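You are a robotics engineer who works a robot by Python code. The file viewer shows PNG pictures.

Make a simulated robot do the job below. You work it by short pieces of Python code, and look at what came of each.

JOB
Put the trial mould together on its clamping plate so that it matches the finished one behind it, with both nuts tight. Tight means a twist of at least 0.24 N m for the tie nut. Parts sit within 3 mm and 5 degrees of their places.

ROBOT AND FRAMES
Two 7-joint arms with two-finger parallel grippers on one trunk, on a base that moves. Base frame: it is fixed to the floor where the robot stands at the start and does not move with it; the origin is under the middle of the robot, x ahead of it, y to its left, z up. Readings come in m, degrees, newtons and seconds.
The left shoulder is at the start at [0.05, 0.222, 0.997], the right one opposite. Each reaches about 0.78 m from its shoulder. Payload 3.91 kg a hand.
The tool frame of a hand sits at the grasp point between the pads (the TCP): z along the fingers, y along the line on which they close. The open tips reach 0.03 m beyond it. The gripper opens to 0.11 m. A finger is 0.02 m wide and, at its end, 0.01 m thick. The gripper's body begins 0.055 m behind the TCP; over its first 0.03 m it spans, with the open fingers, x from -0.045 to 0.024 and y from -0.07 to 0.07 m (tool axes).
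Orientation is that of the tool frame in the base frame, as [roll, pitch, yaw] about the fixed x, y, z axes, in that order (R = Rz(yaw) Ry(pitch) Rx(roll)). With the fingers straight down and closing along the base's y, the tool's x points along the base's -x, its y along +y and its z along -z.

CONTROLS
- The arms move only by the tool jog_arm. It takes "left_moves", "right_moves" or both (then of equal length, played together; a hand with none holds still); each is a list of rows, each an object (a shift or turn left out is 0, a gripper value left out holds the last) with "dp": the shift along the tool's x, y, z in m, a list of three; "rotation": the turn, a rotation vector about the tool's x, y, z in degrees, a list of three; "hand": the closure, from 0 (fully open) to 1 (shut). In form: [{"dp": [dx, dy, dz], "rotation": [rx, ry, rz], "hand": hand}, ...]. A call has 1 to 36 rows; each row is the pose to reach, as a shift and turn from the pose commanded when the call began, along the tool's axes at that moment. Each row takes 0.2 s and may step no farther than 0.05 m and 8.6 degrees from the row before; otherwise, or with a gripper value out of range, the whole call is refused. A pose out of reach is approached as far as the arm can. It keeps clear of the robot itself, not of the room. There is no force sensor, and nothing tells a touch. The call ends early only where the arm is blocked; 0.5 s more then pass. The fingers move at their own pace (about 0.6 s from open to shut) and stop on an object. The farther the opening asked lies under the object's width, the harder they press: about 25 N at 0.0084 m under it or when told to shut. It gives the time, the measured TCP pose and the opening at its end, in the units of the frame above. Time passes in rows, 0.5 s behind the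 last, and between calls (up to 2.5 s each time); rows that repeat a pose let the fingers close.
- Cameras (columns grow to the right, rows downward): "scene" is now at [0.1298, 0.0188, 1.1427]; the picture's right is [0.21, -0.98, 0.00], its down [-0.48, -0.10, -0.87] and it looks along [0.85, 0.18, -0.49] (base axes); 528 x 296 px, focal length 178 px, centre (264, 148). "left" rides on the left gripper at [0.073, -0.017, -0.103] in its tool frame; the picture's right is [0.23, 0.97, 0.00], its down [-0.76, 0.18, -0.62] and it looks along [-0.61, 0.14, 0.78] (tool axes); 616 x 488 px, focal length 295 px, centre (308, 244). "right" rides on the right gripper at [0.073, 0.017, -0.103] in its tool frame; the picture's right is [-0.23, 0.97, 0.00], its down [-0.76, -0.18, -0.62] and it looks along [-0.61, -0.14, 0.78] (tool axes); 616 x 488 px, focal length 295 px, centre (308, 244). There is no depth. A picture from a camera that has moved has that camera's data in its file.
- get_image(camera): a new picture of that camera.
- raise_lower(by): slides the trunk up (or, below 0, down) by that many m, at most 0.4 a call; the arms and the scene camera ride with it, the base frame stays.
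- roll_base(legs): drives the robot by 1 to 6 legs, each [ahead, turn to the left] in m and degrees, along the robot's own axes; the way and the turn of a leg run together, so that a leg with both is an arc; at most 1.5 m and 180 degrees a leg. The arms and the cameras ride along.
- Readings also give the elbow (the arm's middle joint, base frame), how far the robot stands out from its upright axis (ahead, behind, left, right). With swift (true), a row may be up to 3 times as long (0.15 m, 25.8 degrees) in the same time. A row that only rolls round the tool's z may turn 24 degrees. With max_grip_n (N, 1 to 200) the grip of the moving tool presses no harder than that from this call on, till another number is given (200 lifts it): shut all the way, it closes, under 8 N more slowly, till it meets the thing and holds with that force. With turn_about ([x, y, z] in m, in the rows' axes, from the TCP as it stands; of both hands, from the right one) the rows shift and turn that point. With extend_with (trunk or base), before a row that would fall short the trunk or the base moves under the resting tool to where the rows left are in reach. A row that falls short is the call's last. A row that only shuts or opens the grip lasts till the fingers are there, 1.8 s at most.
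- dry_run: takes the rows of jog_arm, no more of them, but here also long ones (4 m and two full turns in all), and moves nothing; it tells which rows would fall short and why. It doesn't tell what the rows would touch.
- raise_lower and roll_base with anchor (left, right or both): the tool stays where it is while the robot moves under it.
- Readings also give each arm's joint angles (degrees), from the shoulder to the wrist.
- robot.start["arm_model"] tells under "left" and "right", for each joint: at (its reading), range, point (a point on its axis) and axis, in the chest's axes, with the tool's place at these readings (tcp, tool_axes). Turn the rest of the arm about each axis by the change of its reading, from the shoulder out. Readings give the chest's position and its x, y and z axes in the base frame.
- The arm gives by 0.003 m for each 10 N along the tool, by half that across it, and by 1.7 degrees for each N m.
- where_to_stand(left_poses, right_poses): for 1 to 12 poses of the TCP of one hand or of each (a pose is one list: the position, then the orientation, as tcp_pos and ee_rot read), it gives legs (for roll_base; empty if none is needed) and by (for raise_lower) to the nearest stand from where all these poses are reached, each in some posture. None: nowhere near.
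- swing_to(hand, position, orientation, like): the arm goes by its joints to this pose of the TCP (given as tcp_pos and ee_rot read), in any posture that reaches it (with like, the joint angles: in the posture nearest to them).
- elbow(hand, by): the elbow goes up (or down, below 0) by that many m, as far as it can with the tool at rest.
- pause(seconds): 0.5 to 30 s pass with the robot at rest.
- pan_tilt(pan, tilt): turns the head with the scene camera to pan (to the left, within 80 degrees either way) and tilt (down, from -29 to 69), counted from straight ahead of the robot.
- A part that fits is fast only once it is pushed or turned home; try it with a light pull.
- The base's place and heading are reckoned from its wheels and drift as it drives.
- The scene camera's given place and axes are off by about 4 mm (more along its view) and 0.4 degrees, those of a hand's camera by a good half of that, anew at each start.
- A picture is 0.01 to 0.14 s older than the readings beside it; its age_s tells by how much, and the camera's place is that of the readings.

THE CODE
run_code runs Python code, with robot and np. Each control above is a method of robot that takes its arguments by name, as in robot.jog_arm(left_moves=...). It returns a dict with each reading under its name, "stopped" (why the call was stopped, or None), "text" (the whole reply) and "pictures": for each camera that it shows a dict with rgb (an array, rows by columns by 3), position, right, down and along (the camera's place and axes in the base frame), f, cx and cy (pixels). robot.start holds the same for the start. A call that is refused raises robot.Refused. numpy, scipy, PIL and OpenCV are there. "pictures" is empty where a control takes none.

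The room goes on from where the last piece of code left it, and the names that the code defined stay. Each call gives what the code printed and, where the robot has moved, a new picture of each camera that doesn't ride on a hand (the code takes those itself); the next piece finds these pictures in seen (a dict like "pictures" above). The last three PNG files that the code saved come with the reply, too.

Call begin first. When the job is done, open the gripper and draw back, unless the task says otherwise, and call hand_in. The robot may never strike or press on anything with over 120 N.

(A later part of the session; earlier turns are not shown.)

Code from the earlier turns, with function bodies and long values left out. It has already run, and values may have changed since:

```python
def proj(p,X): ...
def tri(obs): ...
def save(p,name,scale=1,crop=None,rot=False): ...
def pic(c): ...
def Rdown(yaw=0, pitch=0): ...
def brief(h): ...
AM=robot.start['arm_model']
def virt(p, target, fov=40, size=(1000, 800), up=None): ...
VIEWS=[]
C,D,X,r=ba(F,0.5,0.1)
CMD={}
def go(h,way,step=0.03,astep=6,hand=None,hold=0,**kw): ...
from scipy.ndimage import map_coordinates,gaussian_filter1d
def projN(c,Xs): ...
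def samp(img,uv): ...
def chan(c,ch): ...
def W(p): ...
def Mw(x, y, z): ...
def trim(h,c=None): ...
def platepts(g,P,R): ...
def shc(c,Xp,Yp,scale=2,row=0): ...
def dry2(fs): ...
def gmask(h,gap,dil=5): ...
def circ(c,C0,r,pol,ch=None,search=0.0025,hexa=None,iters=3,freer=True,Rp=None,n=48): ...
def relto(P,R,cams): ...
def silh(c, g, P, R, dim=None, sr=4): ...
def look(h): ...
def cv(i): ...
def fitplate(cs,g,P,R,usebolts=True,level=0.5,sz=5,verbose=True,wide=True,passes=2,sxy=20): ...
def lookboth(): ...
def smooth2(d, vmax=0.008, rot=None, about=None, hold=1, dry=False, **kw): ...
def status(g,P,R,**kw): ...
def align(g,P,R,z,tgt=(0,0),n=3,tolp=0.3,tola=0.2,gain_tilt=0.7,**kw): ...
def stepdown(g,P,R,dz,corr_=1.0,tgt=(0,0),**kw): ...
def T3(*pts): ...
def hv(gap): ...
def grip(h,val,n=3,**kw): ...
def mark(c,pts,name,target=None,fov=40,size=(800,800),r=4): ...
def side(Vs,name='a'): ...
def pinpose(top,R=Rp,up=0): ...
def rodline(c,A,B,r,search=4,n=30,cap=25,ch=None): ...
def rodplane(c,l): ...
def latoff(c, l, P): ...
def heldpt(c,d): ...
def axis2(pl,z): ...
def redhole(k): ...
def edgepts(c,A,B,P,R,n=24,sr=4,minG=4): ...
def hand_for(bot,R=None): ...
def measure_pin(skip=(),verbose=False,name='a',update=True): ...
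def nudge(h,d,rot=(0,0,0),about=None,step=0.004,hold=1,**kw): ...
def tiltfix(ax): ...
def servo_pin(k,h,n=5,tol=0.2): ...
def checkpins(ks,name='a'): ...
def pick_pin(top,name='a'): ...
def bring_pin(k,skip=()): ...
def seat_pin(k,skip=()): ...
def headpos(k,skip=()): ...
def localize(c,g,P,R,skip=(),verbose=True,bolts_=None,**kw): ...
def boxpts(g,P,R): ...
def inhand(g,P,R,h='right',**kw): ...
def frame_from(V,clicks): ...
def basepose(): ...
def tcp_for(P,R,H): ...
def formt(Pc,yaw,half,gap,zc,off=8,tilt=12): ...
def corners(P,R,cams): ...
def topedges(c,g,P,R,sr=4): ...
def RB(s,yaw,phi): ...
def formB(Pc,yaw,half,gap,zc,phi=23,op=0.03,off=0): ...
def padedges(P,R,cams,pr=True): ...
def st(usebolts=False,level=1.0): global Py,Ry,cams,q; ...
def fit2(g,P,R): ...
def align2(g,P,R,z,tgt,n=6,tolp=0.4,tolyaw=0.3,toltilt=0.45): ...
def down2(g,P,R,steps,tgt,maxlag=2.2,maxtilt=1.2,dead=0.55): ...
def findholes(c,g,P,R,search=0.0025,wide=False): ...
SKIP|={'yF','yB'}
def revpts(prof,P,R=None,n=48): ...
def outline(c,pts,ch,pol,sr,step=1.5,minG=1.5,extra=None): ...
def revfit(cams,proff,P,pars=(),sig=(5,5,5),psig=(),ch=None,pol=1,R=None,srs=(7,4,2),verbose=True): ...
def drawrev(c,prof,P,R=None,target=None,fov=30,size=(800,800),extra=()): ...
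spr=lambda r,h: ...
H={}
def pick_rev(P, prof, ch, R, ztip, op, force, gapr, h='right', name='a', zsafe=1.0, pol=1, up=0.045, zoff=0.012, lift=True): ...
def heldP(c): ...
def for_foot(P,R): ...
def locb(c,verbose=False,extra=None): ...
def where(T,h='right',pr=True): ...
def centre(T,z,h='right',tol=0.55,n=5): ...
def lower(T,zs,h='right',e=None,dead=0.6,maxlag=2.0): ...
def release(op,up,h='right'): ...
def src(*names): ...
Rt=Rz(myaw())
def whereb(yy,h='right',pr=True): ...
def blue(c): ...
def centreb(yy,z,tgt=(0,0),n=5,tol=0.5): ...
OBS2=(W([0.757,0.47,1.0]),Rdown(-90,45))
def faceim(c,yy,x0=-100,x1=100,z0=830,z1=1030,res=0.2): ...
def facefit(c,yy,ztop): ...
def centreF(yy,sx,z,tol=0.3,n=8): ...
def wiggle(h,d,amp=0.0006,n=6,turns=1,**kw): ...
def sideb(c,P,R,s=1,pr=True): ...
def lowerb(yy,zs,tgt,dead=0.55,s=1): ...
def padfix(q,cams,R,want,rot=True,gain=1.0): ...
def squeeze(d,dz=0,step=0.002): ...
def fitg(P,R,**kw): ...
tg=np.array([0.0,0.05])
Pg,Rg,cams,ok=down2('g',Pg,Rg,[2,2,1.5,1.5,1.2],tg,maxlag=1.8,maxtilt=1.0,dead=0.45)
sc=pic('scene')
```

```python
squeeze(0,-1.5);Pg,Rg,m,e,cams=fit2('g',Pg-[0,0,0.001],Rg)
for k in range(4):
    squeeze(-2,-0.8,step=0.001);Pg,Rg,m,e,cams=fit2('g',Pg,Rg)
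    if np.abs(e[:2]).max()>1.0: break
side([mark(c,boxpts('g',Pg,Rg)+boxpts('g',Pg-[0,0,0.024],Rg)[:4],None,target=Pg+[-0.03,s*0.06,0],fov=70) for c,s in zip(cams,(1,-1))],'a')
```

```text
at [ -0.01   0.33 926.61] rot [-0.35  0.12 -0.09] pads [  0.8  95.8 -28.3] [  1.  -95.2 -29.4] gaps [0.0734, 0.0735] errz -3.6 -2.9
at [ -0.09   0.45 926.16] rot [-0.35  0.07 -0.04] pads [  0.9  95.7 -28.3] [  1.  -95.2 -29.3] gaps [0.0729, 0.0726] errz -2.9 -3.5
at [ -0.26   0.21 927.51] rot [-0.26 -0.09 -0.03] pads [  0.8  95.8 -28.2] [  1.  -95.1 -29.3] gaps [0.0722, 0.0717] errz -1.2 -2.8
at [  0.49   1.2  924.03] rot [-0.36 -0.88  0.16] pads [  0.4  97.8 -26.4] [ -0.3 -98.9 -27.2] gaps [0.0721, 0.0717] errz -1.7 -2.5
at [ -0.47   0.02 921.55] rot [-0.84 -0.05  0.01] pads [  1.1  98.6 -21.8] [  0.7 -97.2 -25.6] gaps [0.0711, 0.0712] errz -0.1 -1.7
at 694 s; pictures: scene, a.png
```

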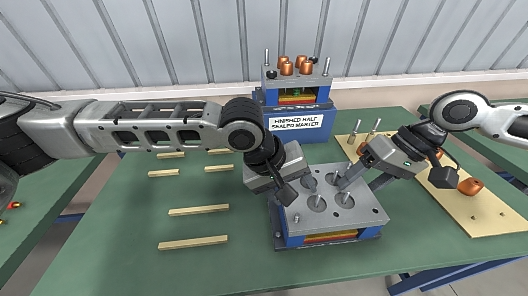

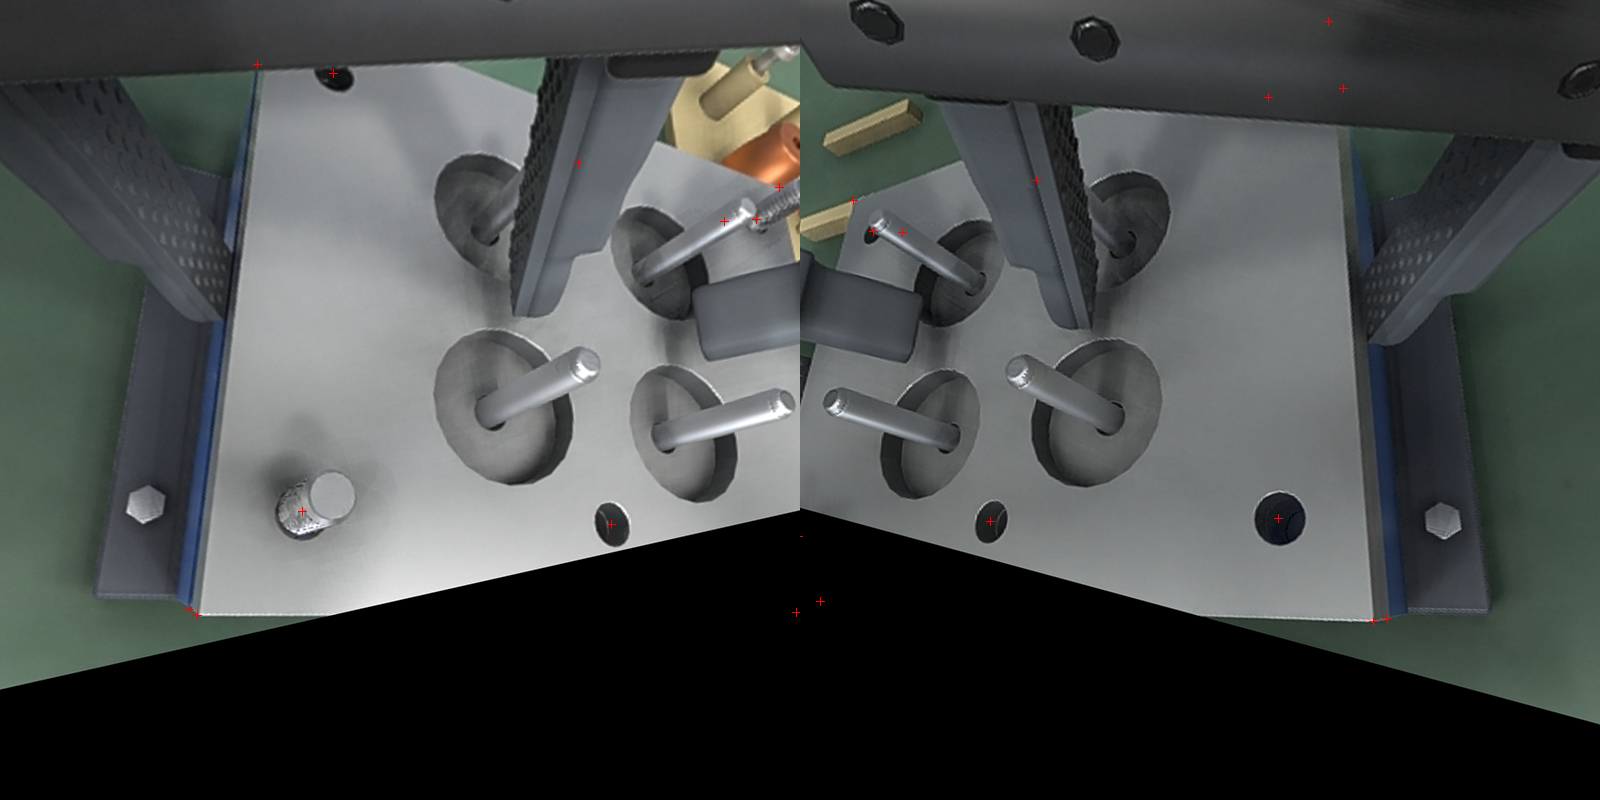

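```python
for k in range(3):
    squeeze(-1.5,-0.5,step=0.001);Pg,Rg,m,e,cams=fit2('g',Pg,Rg)
squeeze(-10,0,step=0.004)
squeeze(-8,45,step=0.012)
Pg,Rg,m,e,cams=fit2('g',Mw(0,0,919.3),Rt)
side([mark(c,boxpts('g',Mw(0,0,919.3),Rt),None,target=Pg+[0,s*0.03,0],fov=80) for c,s in zip(cams,(1,-1))],'a')
```

```text
at [ -0.45  -0.27 919.84] rot [ 0.05 -0.    0.06] pads [  1.1  98.6 -21.7] [  0.6 -98.3 -23.7] gaps [0.0711, 0.0717] errz 0.5 -2.5
at [ -0.52  -0.51 920.34] rot [ 0.07 -0.05  0.01] pads [  0.6  98.8 -21.6] [  0.7 -97.9 -24.5] gaps [0.0705, 0.0708] errz 1.0 -3.1
at [ -0.36  -0.27 918.93] rot [-0.04  0.03  0.02] pads [  0.6  99.6 -22.2] [  0.8 -98.  -24.6] gaps [0.0701, 0.0707] errz -0.8 -2.8
at [ -0.32  -0.17 919.25] rot [0.02 0.02 0.05] pads [ -0.  117.9  22.6] [  -0.9 -115.5   20.4] gaps [0.0701, 0.0699] errz 0.5 -2.1
at 698 s; pictures: scene, a.png
```

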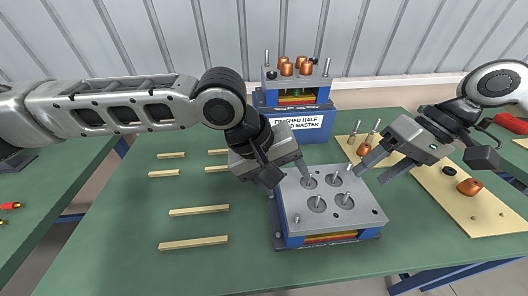

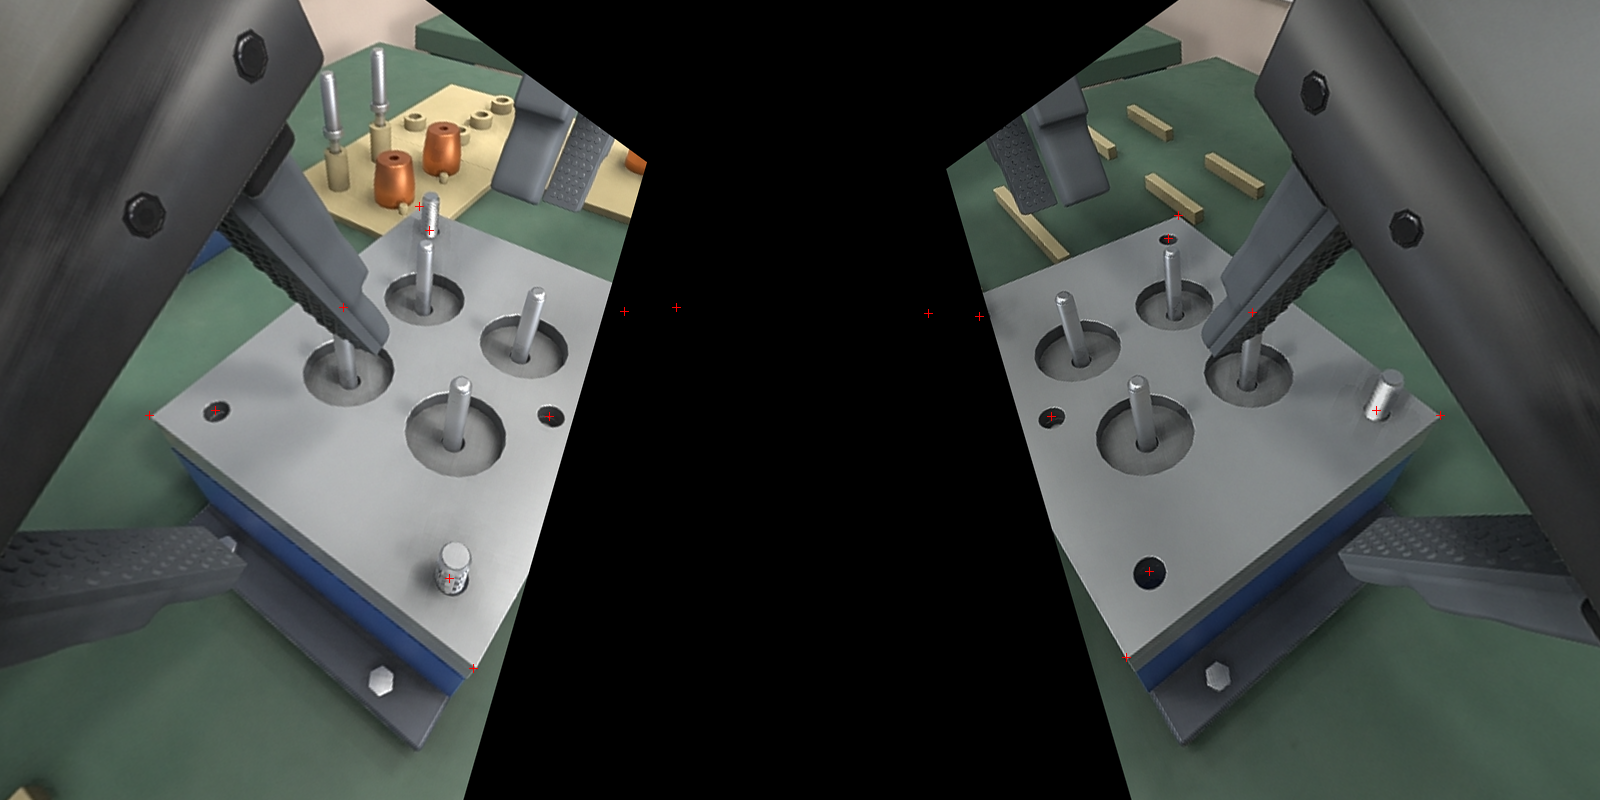

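```python
squeeze(-15,50,step=0.02)
go('left',[(CMD['left'][0]+[0,0.08,0.0],CMD['left'][1]),OBS2],hand=0.0,hold=0)
N1=W([0.855,-0.174,0.8273]);N2=W([0.807,-0.241,0.8273])
go('right',[([0.76,-0.05,1.03],Rdown(0,0)),([N1[0]-0.02,N1[1]-0.02,0.97],Rdown(0,0))],hand=hv(0.07),hold=1);trim('right')
c1=look('right')
go('right',[([N1[0]-0.02,N1[1]-0.03,0.93],Rdown(0,0))],step=0.02,hold=1)
c2=look('right')
side([virt(c2,N1+[0,0,0.012],22,(700,700)),virt(c2,N2+[0,0,0.012],22,(700,700))],'a');save(c1,'b',1.6,rot=True)
print(AM['right']['range']);brief('right')
```

```text
[[-66.0, 170.0], [-23.0, 147.0], [-147.0, 147.0], [2.0, 144.0], [-164.0, 164.0], [-115.0, 115.0], [-172.0, 172.0]]
right t 707.1 [0.8183, -0.204, 0.93] [-179.9, -0.2, -179.9] gap 0.0699 q [70.0, 77.5, -65.3, 65.2, 83.9, -93.0, -11.0] el [0.5393, -0.1282, 1.1084]
at 707 s; pictures: scene, a.png, b.png
```

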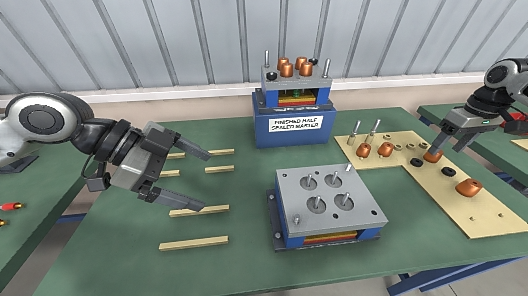

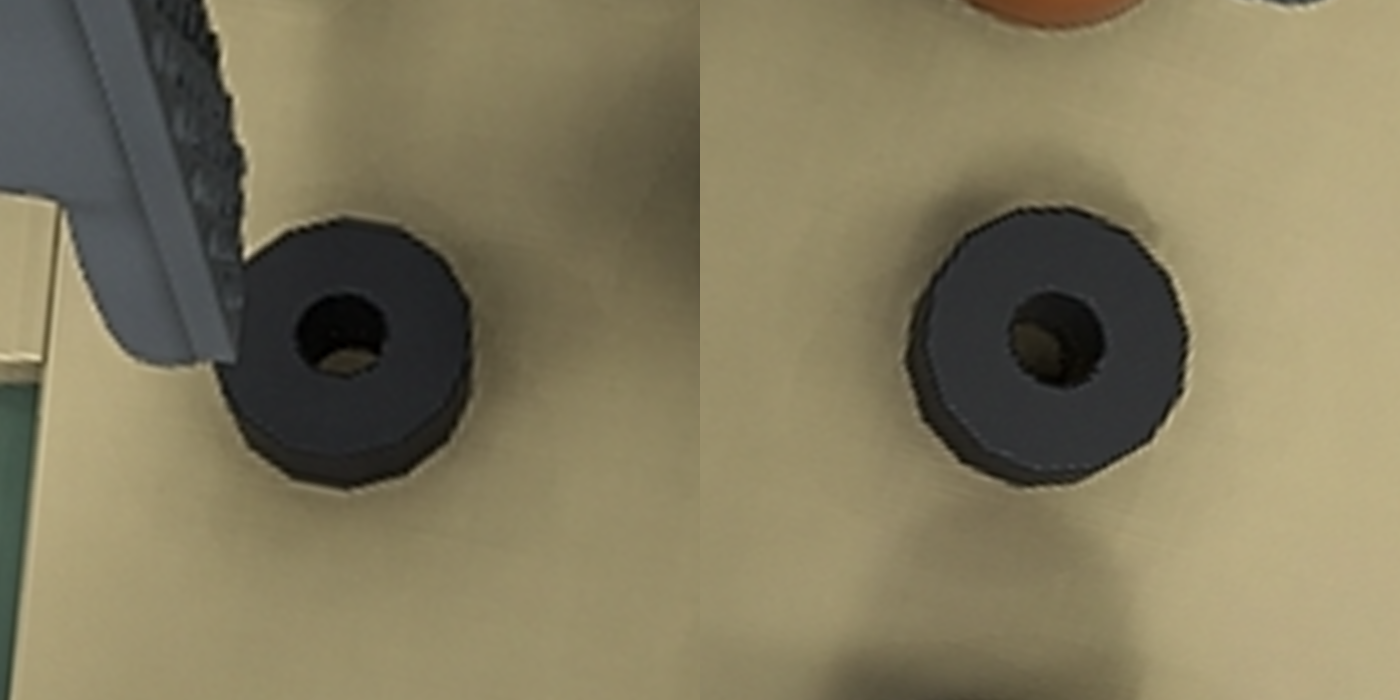

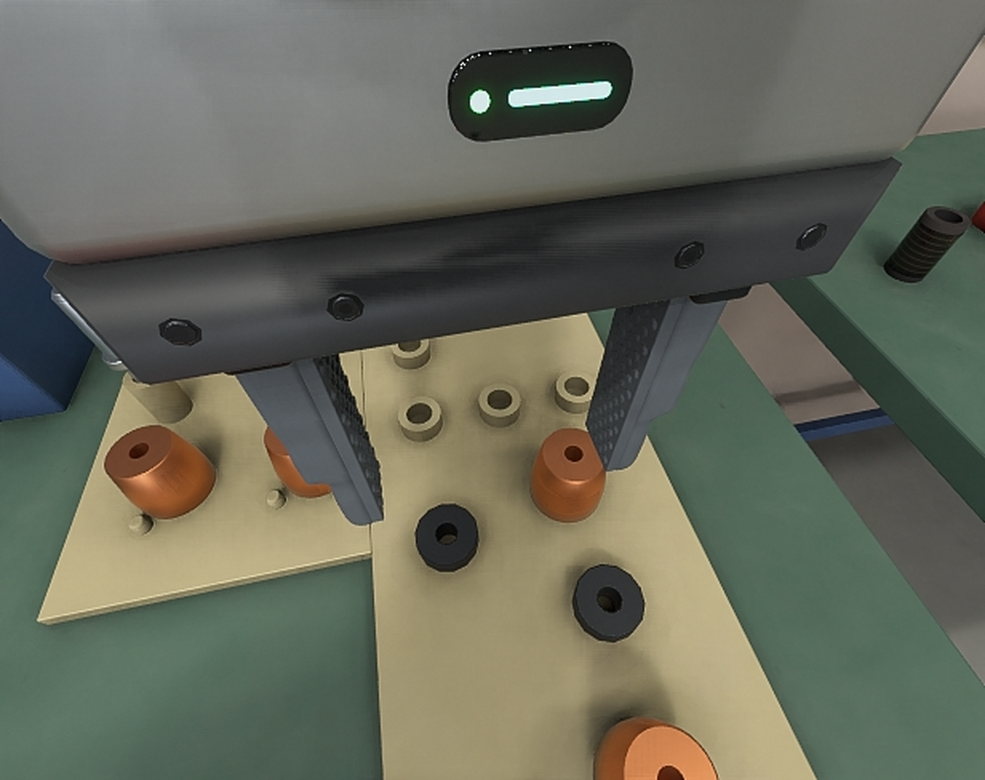

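```python
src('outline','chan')
for nm,N in(('n1',N1),('n2',N2)):
    obs=[]
    for c in(c1,c2):
        Cc,r,rms,inl=circ(c,N+[0,0,0.016],0.005,-1,search=0.003);obs.append((c,*proj(c,Cc)));print(nm,Cc*1000,r,rms,inl)
    print(tri(obs))
# low side view from the left of the nuts
go('right',[([0.78,-0.13,0.97],Rdown(-45,15)),([0.80,-0.10,0.90],Rdown(-75,35))],hand=hv(0.1),hold=1,step=0.025)
c3=look('right');brief('right')
side([virt(c3,N1+[0,0,0.008],20,(700,700)),virt(c3,N2+[0,0,0.008],20,(700,700))],'a');save(c3,'b',1.6,rot=True)
```

```text
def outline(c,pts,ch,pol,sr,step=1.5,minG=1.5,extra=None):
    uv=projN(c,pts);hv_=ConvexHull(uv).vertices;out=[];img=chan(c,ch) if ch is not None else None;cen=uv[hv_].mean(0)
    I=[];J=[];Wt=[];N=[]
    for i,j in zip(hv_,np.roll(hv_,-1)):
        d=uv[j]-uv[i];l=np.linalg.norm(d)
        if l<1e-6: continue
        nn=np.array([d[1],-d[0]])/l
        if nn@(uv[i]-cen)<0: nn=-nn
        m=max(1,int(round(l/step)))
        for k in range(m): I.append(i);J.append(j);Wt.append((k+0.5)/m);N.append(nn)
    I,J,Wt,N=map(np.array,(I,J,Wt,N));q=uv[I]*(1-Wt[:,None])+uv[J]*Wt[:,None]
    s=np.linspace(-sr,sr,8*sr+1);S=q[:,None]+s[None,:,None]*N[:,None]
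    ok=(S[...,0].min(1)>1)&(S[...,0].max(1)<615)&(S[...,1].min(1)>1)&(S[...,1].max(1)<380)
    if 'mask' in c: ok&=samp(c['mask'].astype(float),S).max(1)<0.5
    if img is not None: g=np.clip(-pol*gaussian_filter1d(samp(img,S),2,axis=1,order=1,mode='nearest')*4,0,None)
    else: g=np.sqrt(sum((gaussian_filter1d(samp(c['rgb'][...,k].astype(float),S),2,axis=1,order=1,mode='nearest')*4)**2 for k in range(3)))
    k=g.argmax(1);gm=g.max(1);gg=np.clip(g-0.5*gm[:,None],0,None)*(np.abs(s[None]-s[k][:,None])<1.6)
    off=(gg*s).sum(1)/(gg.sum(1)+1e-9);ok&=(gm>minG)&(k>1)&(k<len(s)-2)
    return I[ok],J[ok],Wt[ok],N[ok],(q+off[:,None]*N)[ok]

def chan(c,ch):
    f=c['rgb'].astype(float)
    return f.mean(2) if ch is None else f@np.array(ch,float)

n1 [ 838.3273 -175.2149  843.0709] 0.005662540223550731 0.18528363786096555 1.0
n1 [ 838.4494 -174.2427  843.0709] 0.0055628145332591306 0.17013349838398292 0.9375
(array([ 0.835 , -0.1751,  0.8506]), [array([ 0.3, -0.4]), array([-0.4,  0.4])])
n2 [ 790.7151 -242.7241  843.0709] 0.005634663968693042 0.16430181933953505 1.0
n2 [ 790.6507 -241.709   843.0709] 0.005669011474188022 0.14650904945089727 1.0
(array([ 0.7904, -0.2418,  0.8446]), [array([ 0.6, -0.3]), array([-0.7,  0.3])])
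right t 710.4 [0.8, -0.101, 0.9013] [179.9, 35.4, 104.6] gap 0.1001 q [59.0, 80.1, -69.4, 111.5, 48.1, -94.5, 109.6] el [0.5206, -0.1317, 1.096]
at 710 s; pictures: scene, a.png, b.png
```

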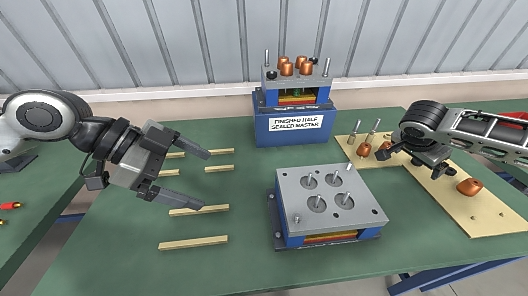

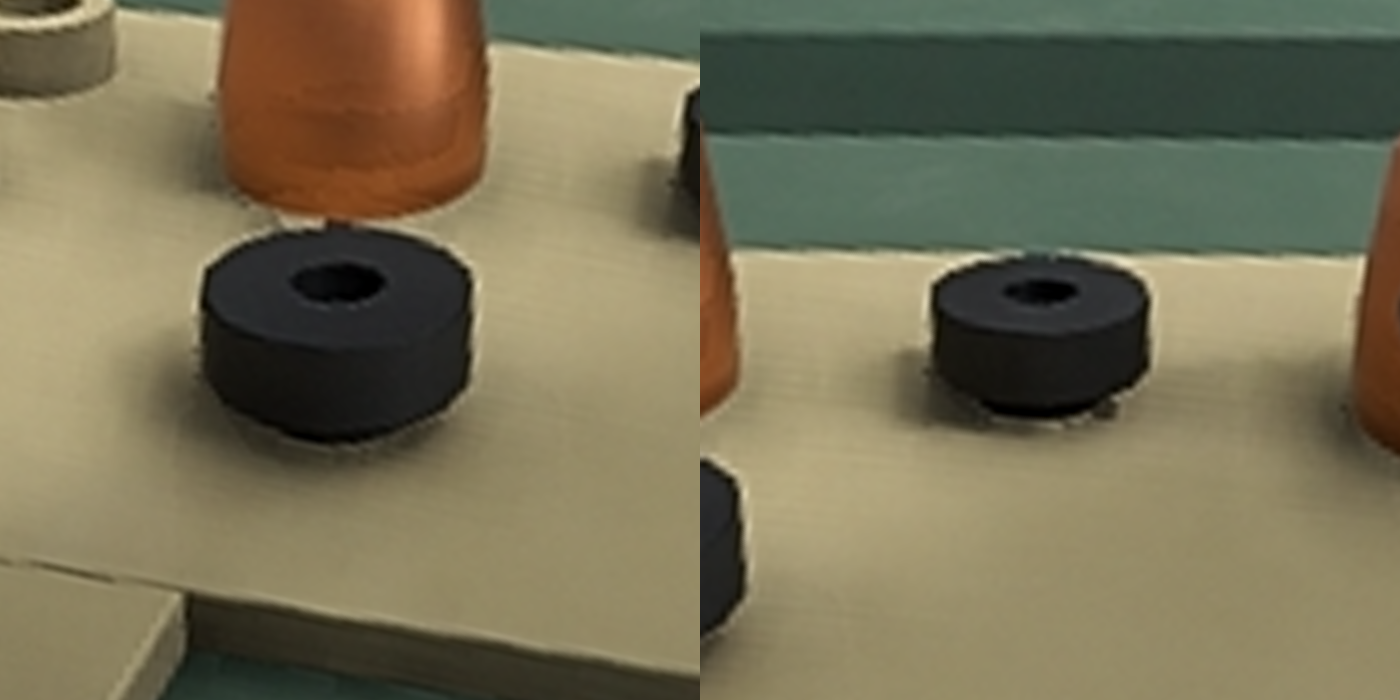

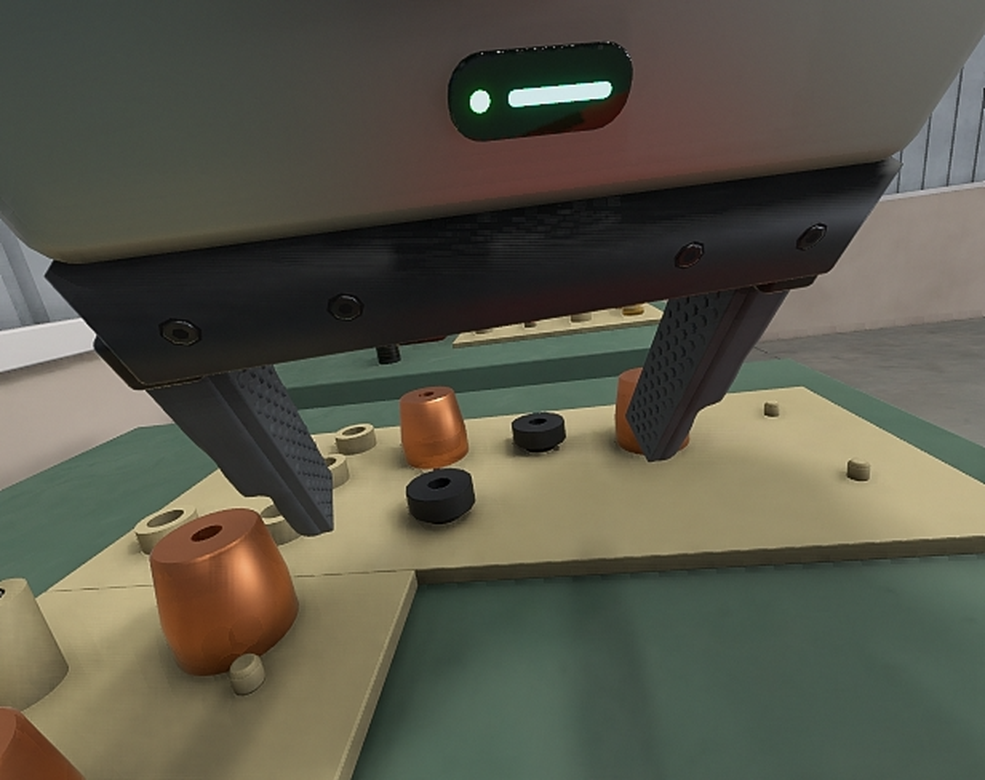

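```python
nf=lambda rh,zk,r,zt:[(rh,0),(r,zk),(r,zt)]
NP={}
for nm,N in(('n1',np.array([0.8384,-0.1747,0.8271])),('n2',np.array([0.7907,-0.2422,0.8271]))):
    P_,pars,inl=revfit([c1,c2,c3],nf,N,pars=(10,5,15.5,17),sig=(5,5,0.3),psig=(2,3,3,3),ch=[1,1,0],pol=-1);NP[nm]=P_
V1=drawrev(c3,nf(*pars),NP['n1'],target=NP['n1']+[0,0,0.008],fov=20,size=(500,500));V2=drawrev(c3,nf(*pars),NP['n2'],target=NP['n2']+[0,0,0.008],fov=20,size=(500,500))
cf=lambda r0,z1,r1,zt:[(r0,0),(r0,z1),(r1,zt)]
COPPER=[1,-1,0]
CP={}
Pc=W(X['c3']);Pc[2]=0.8271
P_,cpars,inl=revfit([c1,c2,c3],cf,Pc,pars=(19.5,10,14,40),sig=(5,5,0.3),psig=(3,6,3,3),ch=COPPER,pol=1)
side([V1,V2,drawrev(c3,cf(*cpars),P_,target=P_+[0,0,0.02],fov=22,size=(500,500))],'a')
```

```text
rev [ 838.68 -174.83  827.11] shift [ 0.28 -0.13  0.01] pars [ 7.98  4.83 15.43 16.73] n [104, 85, 80] inl 0.68
rev [ 790.85 -242.16  827.12] shift [0.15 0.04 0.02] pars [ 7.12  5.46 15.7  16.53] n [102, 104, 70] inl 0.64
rev [ 855.19 -244.04  828.06] shift [ 1.1  -0.39  0.96] pars [19.43 19.54 14.88 39.86] n [92, 105, 110] inl 0.73
at 710 s; pictures: a.png
```

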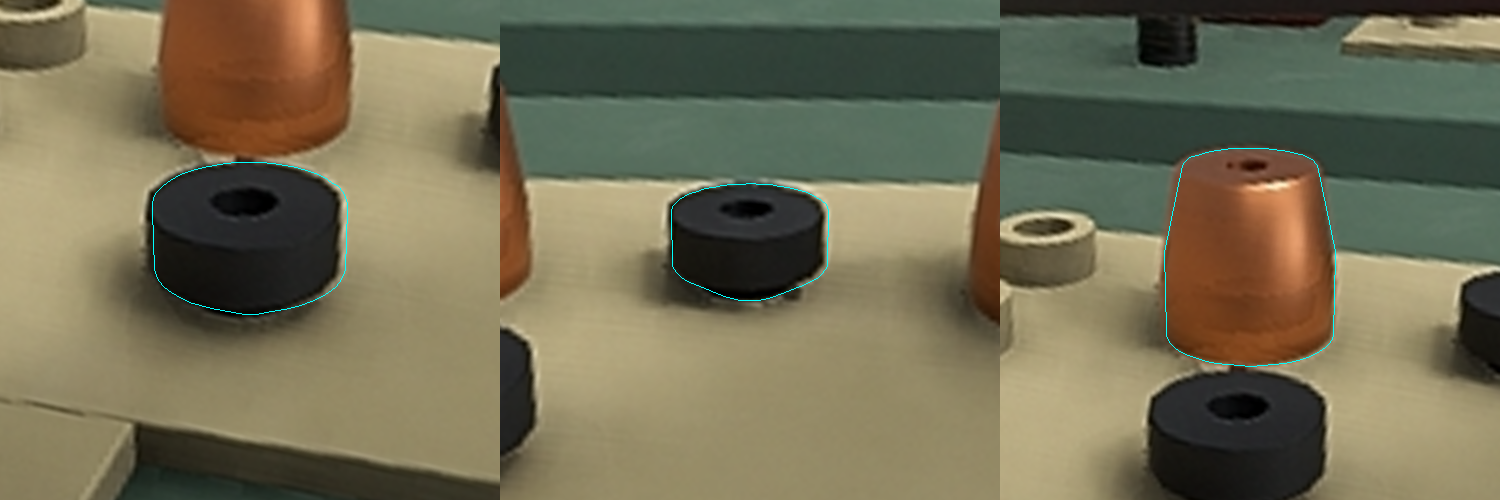

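```python
def radial(c,C,r0=0.0157,ch=[1,1,0],pol=-1,n=180):
    th=np.arange(n)*2*np.pi/n;U=np.c_[np.cos(th),np.sin(th),0*th];t=np.linspace(-0.002,0.002,41)
    uv=projN(c,C+U[:,None]*(r0+t)[None,:,None]);g=np.clip(-pol*gaussian_filter1d(samp(chan(c,ch),uv),2,axis=1,order=1,mode='nearest'),0,None)
    gg=np.clip(g-0.5*g.max(1)[:,None],0,None);ok=(samp(c['mask'].astype(float),uv).max(1)<0.5)&(g.max(1)>0.4*np.percentile(g.max(1),80))
    return th,r0+(gg*t).sum(1)/(gg.sum(1)+1e-9),ok
def flats(c,C,ks=(10,12,14,16)):
    th,r,ok=radial(c,C);v=C-c['position'];far=(np.cos(th)*v[0]+np.sin(th)*v[1])/np.hypot(v[0],v[1])>-0.1;ok&=far;out={}
    for k in ks:
        A=np.c_[np.ones_like(th),np.cos(th),np.sin(th),np.cos(2*th),np.sin(2*th),np.cos(k*th),np.sin(k*th)];x=np.linalg.lstsq(A[ok],r[ok],rcond=None)[0]
        out[k]=(round(np.hypot(x[5],x[6])*1000,3),round(np.degrees(np.arctan2(x[6],x[5]))/k,1))
    return out,round(r[ok].mean()*1000,2),ok.sum()
for nm in NP:
    for c in(c1,c2): print(nm,flats(c,NP[nm]+[0,0,0.0165]))
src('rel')
```

```text
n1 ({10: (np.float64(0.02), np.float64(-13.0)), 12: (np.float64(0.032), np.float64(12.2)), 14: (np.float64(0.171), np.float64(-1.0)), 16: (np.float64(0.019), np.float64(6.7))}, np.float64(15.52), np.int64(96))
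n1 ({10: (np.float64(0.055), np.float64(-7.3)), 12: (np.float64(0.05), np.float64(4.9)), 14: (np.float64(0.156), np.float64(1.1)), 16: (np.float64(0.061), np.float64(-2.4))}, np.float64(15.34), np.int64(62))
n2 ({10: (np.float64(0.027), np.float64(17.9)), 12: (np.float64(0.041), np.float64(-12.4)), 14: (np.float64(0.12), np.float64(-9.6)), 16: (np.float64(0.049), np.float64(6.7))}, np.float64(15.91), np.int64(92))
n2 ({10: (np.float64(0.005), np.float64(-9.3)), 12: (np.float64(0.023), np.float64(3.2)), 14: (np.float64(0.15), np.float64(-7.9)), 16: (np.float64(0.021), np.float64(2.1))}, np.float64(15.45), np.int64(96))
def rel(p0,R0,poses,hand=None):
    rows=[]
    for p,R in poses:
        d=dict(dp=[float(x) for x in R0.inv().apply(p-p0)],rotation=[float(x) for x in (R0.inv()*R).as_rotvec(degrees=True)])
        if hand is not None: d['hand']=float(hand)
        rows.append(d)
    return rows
at 710 s; pictures: none, as the robot has not moved
```

```python
NPROF=[(8.5,0),(15.6,5.2),(15.6,16.5)];DARK=[1,1,0]
go('right',[([0.80,-0.13,0.97],Rdown(-45,15)),([0.83,-0.17,0.96],Rdown(0,0))],hand=hv(0.05),hold=0,step=0.03)
R=Rdown(0,0)
pick_rev(NP['n1'],NPROF,DARK,R,0.8311,0.05,200,(0.028,0.034),pol=-1)
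def nuthole(c,pr=True):
    P,Rn=heldP(c);Cc,r,rms,inl=circ(c,P+Rn.apply([0,0,0.0165]),0.0055,-1,search=0.002,Rp=Rn.as_matrix())
    t=c['R'].inv().apply(Cc-c['tcp'])*1000
    if pr: print('nut hole in tool',np.round(t,2),'r',round(r*1000,2),'inl',round(inl,2))
    return t
c=look('right');nuthole(c);P_,R_=heldP(c)
side([drawrev(c,NPROF,P_,R_,target=P_+[0,0,0.01],fov=35,size=(700,700),extra=[P_+[0,0,0.0165]])],'b');brief('right')
```

```text
rev [ 838.03 -174.72  827.11] shift [-0.65  0.11  0.  ] pars [] n [106] inl 0.98
rev [ 839.45 -174.73  827.11] shift [ 1.42 -0.01  0.  ] pars [] n [139] inl 0.92
  to go [ 0.3   0.11 -0.57]
gap 0.0309 H [ 0.1424  0.0238 32.9236]
nut hole in tool [ 0.68  0.26 16.43] r 5.7 inl 0.96
right t 719.1 [0.8398, -0.1731, 0.8772] [-180.0, -0.1, 179.9] gap 0.0309 q [61.0, 72.6, -61.6, 65.8, 82.1, -87.3, -6.3] el [0.5545, -0.1213, 1.0818]
at 719 s; pictures: scene, a.png, b.png
```

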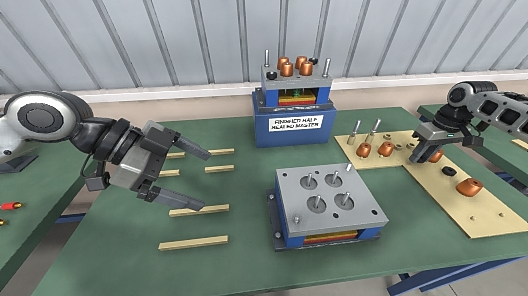

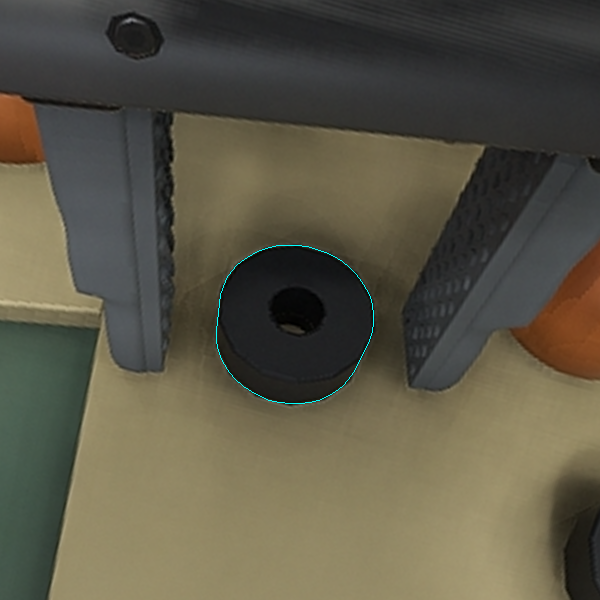

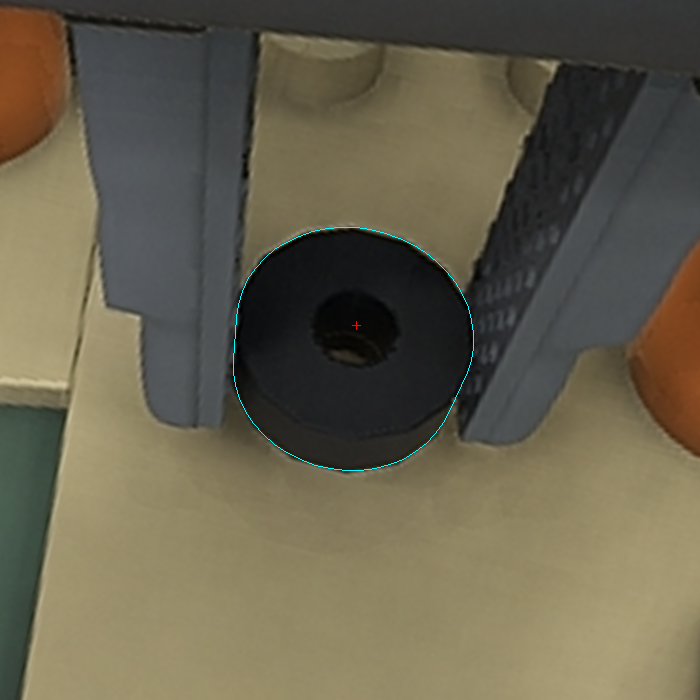

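```python
H['P'][0]=0.0004
T=Mw(-58,80,941.3)
nudge('right',[0,0,0.13],step=0.025,hold=0)
go('right',[for_foot([0.76,0.05,0.985],R),for_foot([T[0],T[1],0.975],R)],hold=1);trim('right');brief('right')
e,c=where(T)
go('right',[for_foot([T[0],T[1],0.950],R)],step=0.01,hold=1)
e,c=centre(T,3.5,tol=0.45)
OBS3=(W([0.70,0.45,0.965]),Rdown(-90,45))
go('left',[OBS3],hold=1,step=0.02);trim('left')
P_,R_=heldP(c);cl=look('left')
side([drawrev(c,NPROF,P_,R_,target=P_,fov=50,size=(700,700),extra=[T]),drawrev(cl,NPROF,P_,R_,target=P_,fov=25,size=(700,700),extra=[T])],'a');brief('right');brief('left')
```

```text
right t 724.7 [0.6664, 0.2808, 1.009] [-180.0, -0.1, 179.8] gap 0.0309 q [83.0, 33.9, -65.3, 134.3, 100.8, -108.8, 103.4] el [0.7083, 0.0121, 1.1023]
foot [ 2.15  0.6  33.63] tilt [0.04 0.  ] bolts 1 err [-0.5  0.8  0.7]
foot [-1.35 -0.17  8.87] tilt [-0.52 -0.04] bolts 1 err [-2.   1.1  0.6]
foot [ 1.13 -0.42  2.27] tilt [-0.42  0.02] bolts 1 err [-0.4  0.3 -0.6]
foot [-0.08  0.3   4.14] tilt [-0.56  0.03] bolts 1 err [0.1 1.1 0.7]
right t 728.6 [0.6653, 0.2809, 0.9795] [-179.8, 0.3, 179.9] gap 0.0309 q [84.6, 36.2, -72.9, 136.2, 96.9, -102.8, 102.6] el [0.7065, 0.0036, 1.1032]
left t 728.6 [0.6835, 0.4484, 0.9642] [-179.8, 45.0, 90.1] gap 0.11 q [73.0, 60.0, -76.8, 136.2, 98.6, -52.2, -22.1] el [0.5787, 0.8511, 1.0776]
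at 729 s; pictures: scene, a.png
```

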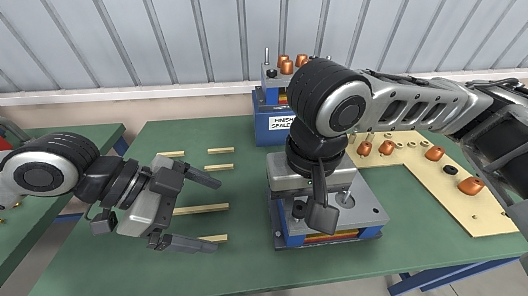

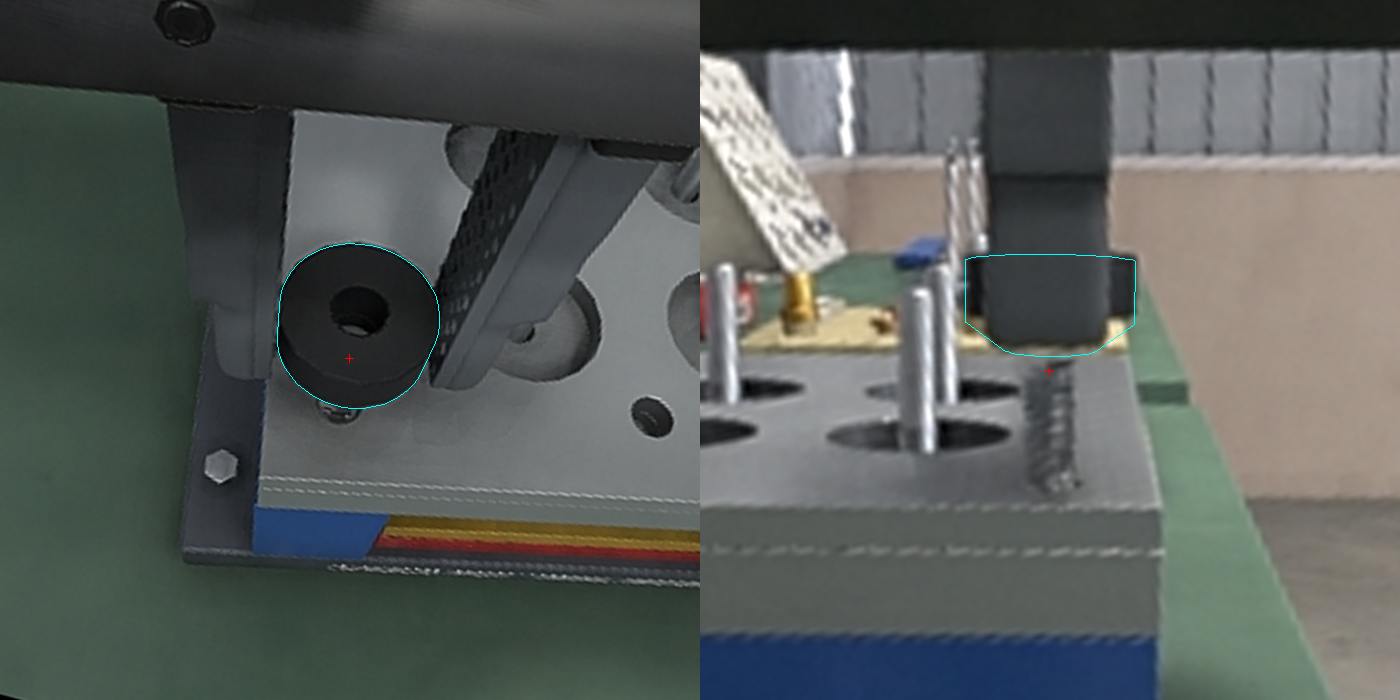

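```python
def upright(h='right',about=None,tol=0.25):
    c=look(h);VIEWS.pop();z=c['R'].apply([0,0,1]);rv=np.degrees(np.cross(z,[0,0,-1]))
    print('lean',np.round(rv,2))
    if np.linalg.norm(rv)>tol: nudge(h,[0,0,0],rot=rv,about=about)
upright(about=heldP(c)[0])
e,c=centre(T,3,tol=0.45)
for z in (1.5,0,-1.5,-3,-4.5,-6,-7.5,-9):
    nudge('right',np.r_[-e[:2]*(np.abs(e[:2])>0.45)*0.6,-1.5]/1000,tol=0.012);e,c=where(T)
    if e[2]-z>2.0: print('contact');break
P_,R_=heldP(c);cl=look('left');nuthole(c)
side([drawrev(c,NPROF,P_,R_,target=P_,fov=50,size=(700,700),extra=[T]),drawrev(cl,NPROF,P_,R_,target=P_,fov=25,size=(700,700),extra=[T])],'a');brief('right')
```

```text
lean [0.11 0.25 0.  ]
foot [-0.08  0.25  4.13] tilt [-0.54  0.04] bolts 1 err [-0.   1.1  0.7]
foot [-0.33  0.22  3.49] tilt [-0.49  0.02] bolts 1 err [-1.3  2.   0. ]
foot [-0.32  0.24  2.18] tilt [-0.43  0.03] bolts 1 err [-0.8  0.4  0.6]
contact
nut hole in tool [ 0.46  0.31 16.42] r 5.62 inl 0.98
right t 730.1 [0.6644, 0.2802, 0.9764] [-179.8, 0.3, 179.9] gap 0.0309 q [84.3, 36.2, -73.3, 136.3, 96.4, -102.7, 102.6] el [0.7038, -0.0003, 1.1029]
at 730 s; pictures: scene, a.png
```

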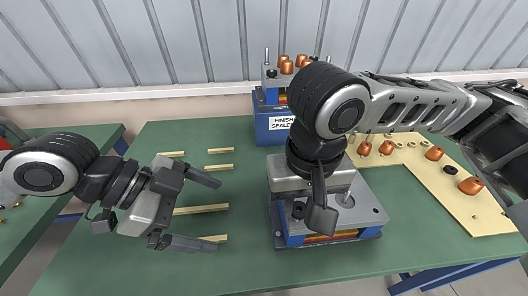

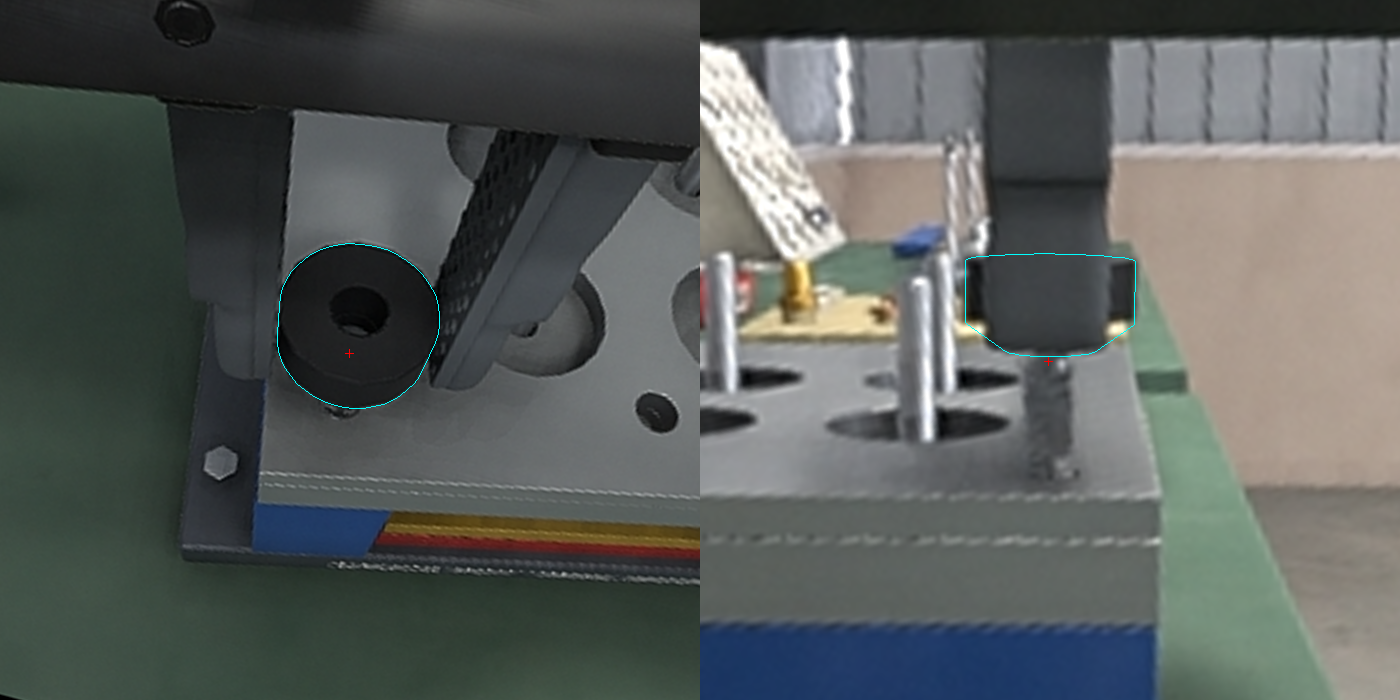

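```python
z0=e[2];tot=0
for k in range(10):
    nudge('right',np.r_[-e[:2]*(np.abs(e[:2])>0.45)*0.6,-1.5]/1000,tol=0.012);tot+=1.5;e,c=where(T)
    lag=e[2]-(z0-tot);print('   lag',round(lag,1))
    if lag>2.0: print('contact');break
P_,R_=heldP(c);cl=look('left');nuthole(c)
side([drawrev(c,NPROF,P_,R_,target=P_,fov=50,size=(700,700),extra=[T]),drawrev(cl,NPROF,P_,R_,target=P_,fov=25,size=(700,700),extra=[T])],'a');brief('right')
```

```text
foot [-0.34  0.29  1.03] tilt [-0.42  0.04] bolts 1 err [-0.1  0.7  0.8]
   lag 0.4
foot [-0.05  0.5  -1.35] tilt [-0.48  0.09] bolts 1 err [-0.5  1.   0.3]
   lag -0.5
foot [-0.41  0.38 -2.14] tilt [-0.54  0.01] bolts 1 err [-1.9  1.2  1.1]
   lag 0.2
foot [-0.37  0.28 -3.44] tilt [-0.53  0.  ] bolts 1 err [-1.6  0.9  0.2]
   lag 0.4
foot [-0.4   0.17 -5.65] tilt [-0.51  0.  ] bolts 1 err [-1.6  0.3  1.4]
   lag -0.3
foot [-0.67  0.11 -6.18] tilt [-0.5  -0.04] bolts 1 err [-1.9 -0.1 -0.1]
   lag 0.6
foot [-0.68  0.33 -8.1 ] tilt [-0.45  0.12] bolts 1 err [-2.   1.6 -0.5]
   lag 0.2
foot [-0.65  0.16 -9.56] tilt [-0.47  0.  ] bolts 1 err [-1.7  0.1 -0.5]
   lag 0.3
foot [ -0.82   0.34 -10.87] tilt [-0.52  0.15] bolts 1 err [-2.7 -0.4 -0.3]
   lag 0.5
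foot [  0.13   0.01 -12.02] tilt [-0.46  0.05] bolts 1 err [-2.8  0.8 -0.1]
   lag 0.8
nut hole in tool [ 0.64  0.23 16.42] r 5.76 inl 0.92
right t 735.3 [0.6641, 0.2803, 0.9607] [-179.8, 0.3, 179.9] gap 0.0309 q [82.3, 36.7, -75.1, 136.7, 93.1, -101.6, 101.9] el [0.7034, 0.0005, 1.093]
at 735 s; pictures: scene, a.png
```

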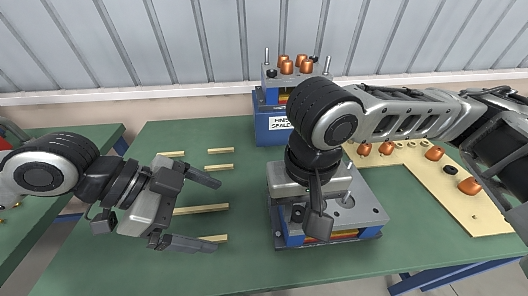

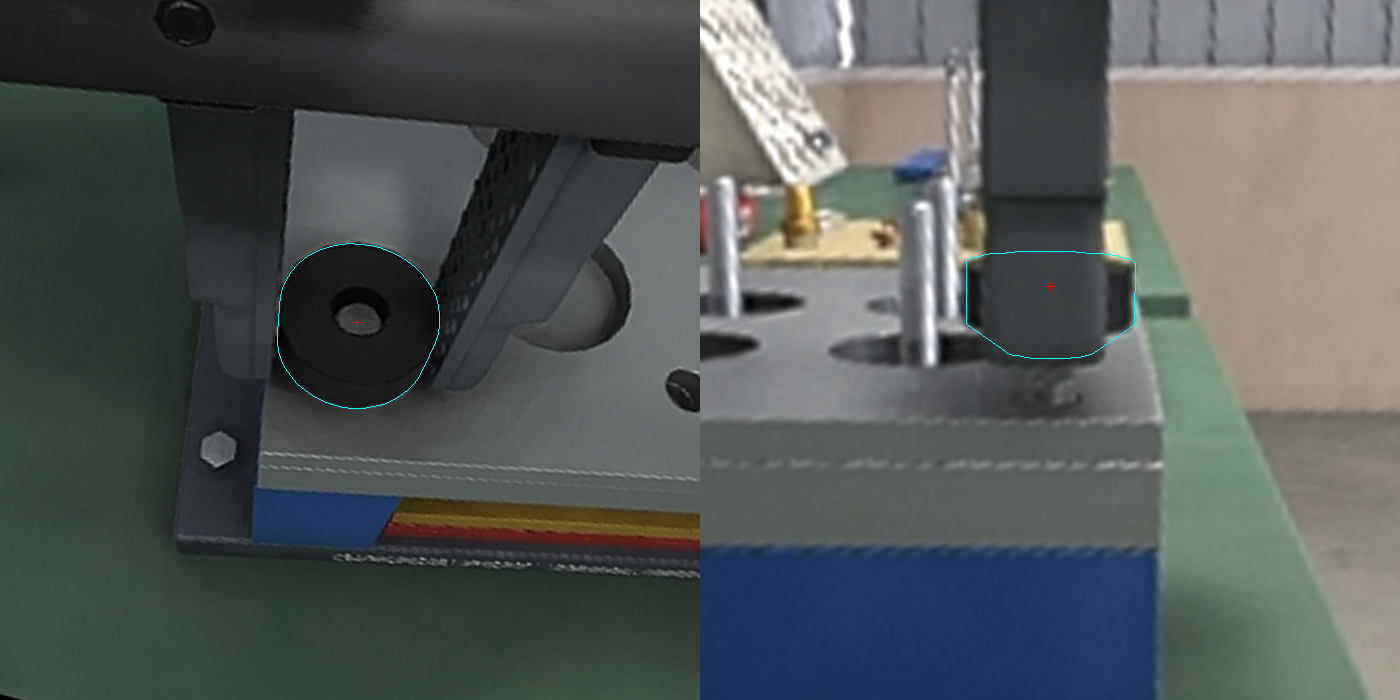

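```python
for k in range(8):
    nudge('right',np.r_[-e[:2]*(np.abs(e[:2])>0.45)*0.6,-1.3]/1000,tol=0.012);tot+=1.3;e,c=where(T)
    lag=e[2]-(z0-tot);print('   lag',round(lag,1))
    if lag>2.4: print('contact');break
P_,R_=heldP(c);cl=look('left');nuthole(c)
side([drawrev(c,NPROF,P_,R_,target=P_,fov=50,size=(700,700),extra=[T]),drawrev(cl,NPROF,P_,R_,target=P_,fov=25,size=(700,700),extra=[T])],'a');brief('right')
```

```text
foot [  0.48   0.1  -14.11] tilt [-0.44  0.07] bolts 1 err [-1.   0.1  0.6]
   lag 0.0
foot [  0.77   0.04 -16.  ] tilt [-0.47  0.  ] bolts 1 err [-2.1  1.   0.5]
   lag -0.6
foot [ -0.16  -0.11 -15.84] tilt [-0.6   0.12] bolts 1 err [-2.2  0.8  1.3]
   lag 0.9
foot [ -0.16  -0.12 -15.88] tilt [-0.58  0.11] bolts 1 err [-2.2  0.8  2.6]
   lag 2.1
foot [  0.35  -0.07 -16.99] tilt [-0.33 -0.09] bolts 1 err [-3.   0.6  3.2]
   lag 2.3
foot [  0.34  -0.05 -17.06] tilt [-0.34 -0.12] bolts 1 err [-3.   0.6  4.4]
   lag 3.6
contact
nut hole in tool [-0.27 -0.   16.42] r 5.06 inl 0.69
right t 738.6 [0.6632, 0.2801, 0.9574] [-180.0, 0.1, -179.8] gap 0.0309 q [83.0, 37.7, -79.1, 137.0, 91.0, -98.5, 101.0] el [0.7029, -0.0063, 1.1035]
at 739 s; pictures: scene, a.png
```

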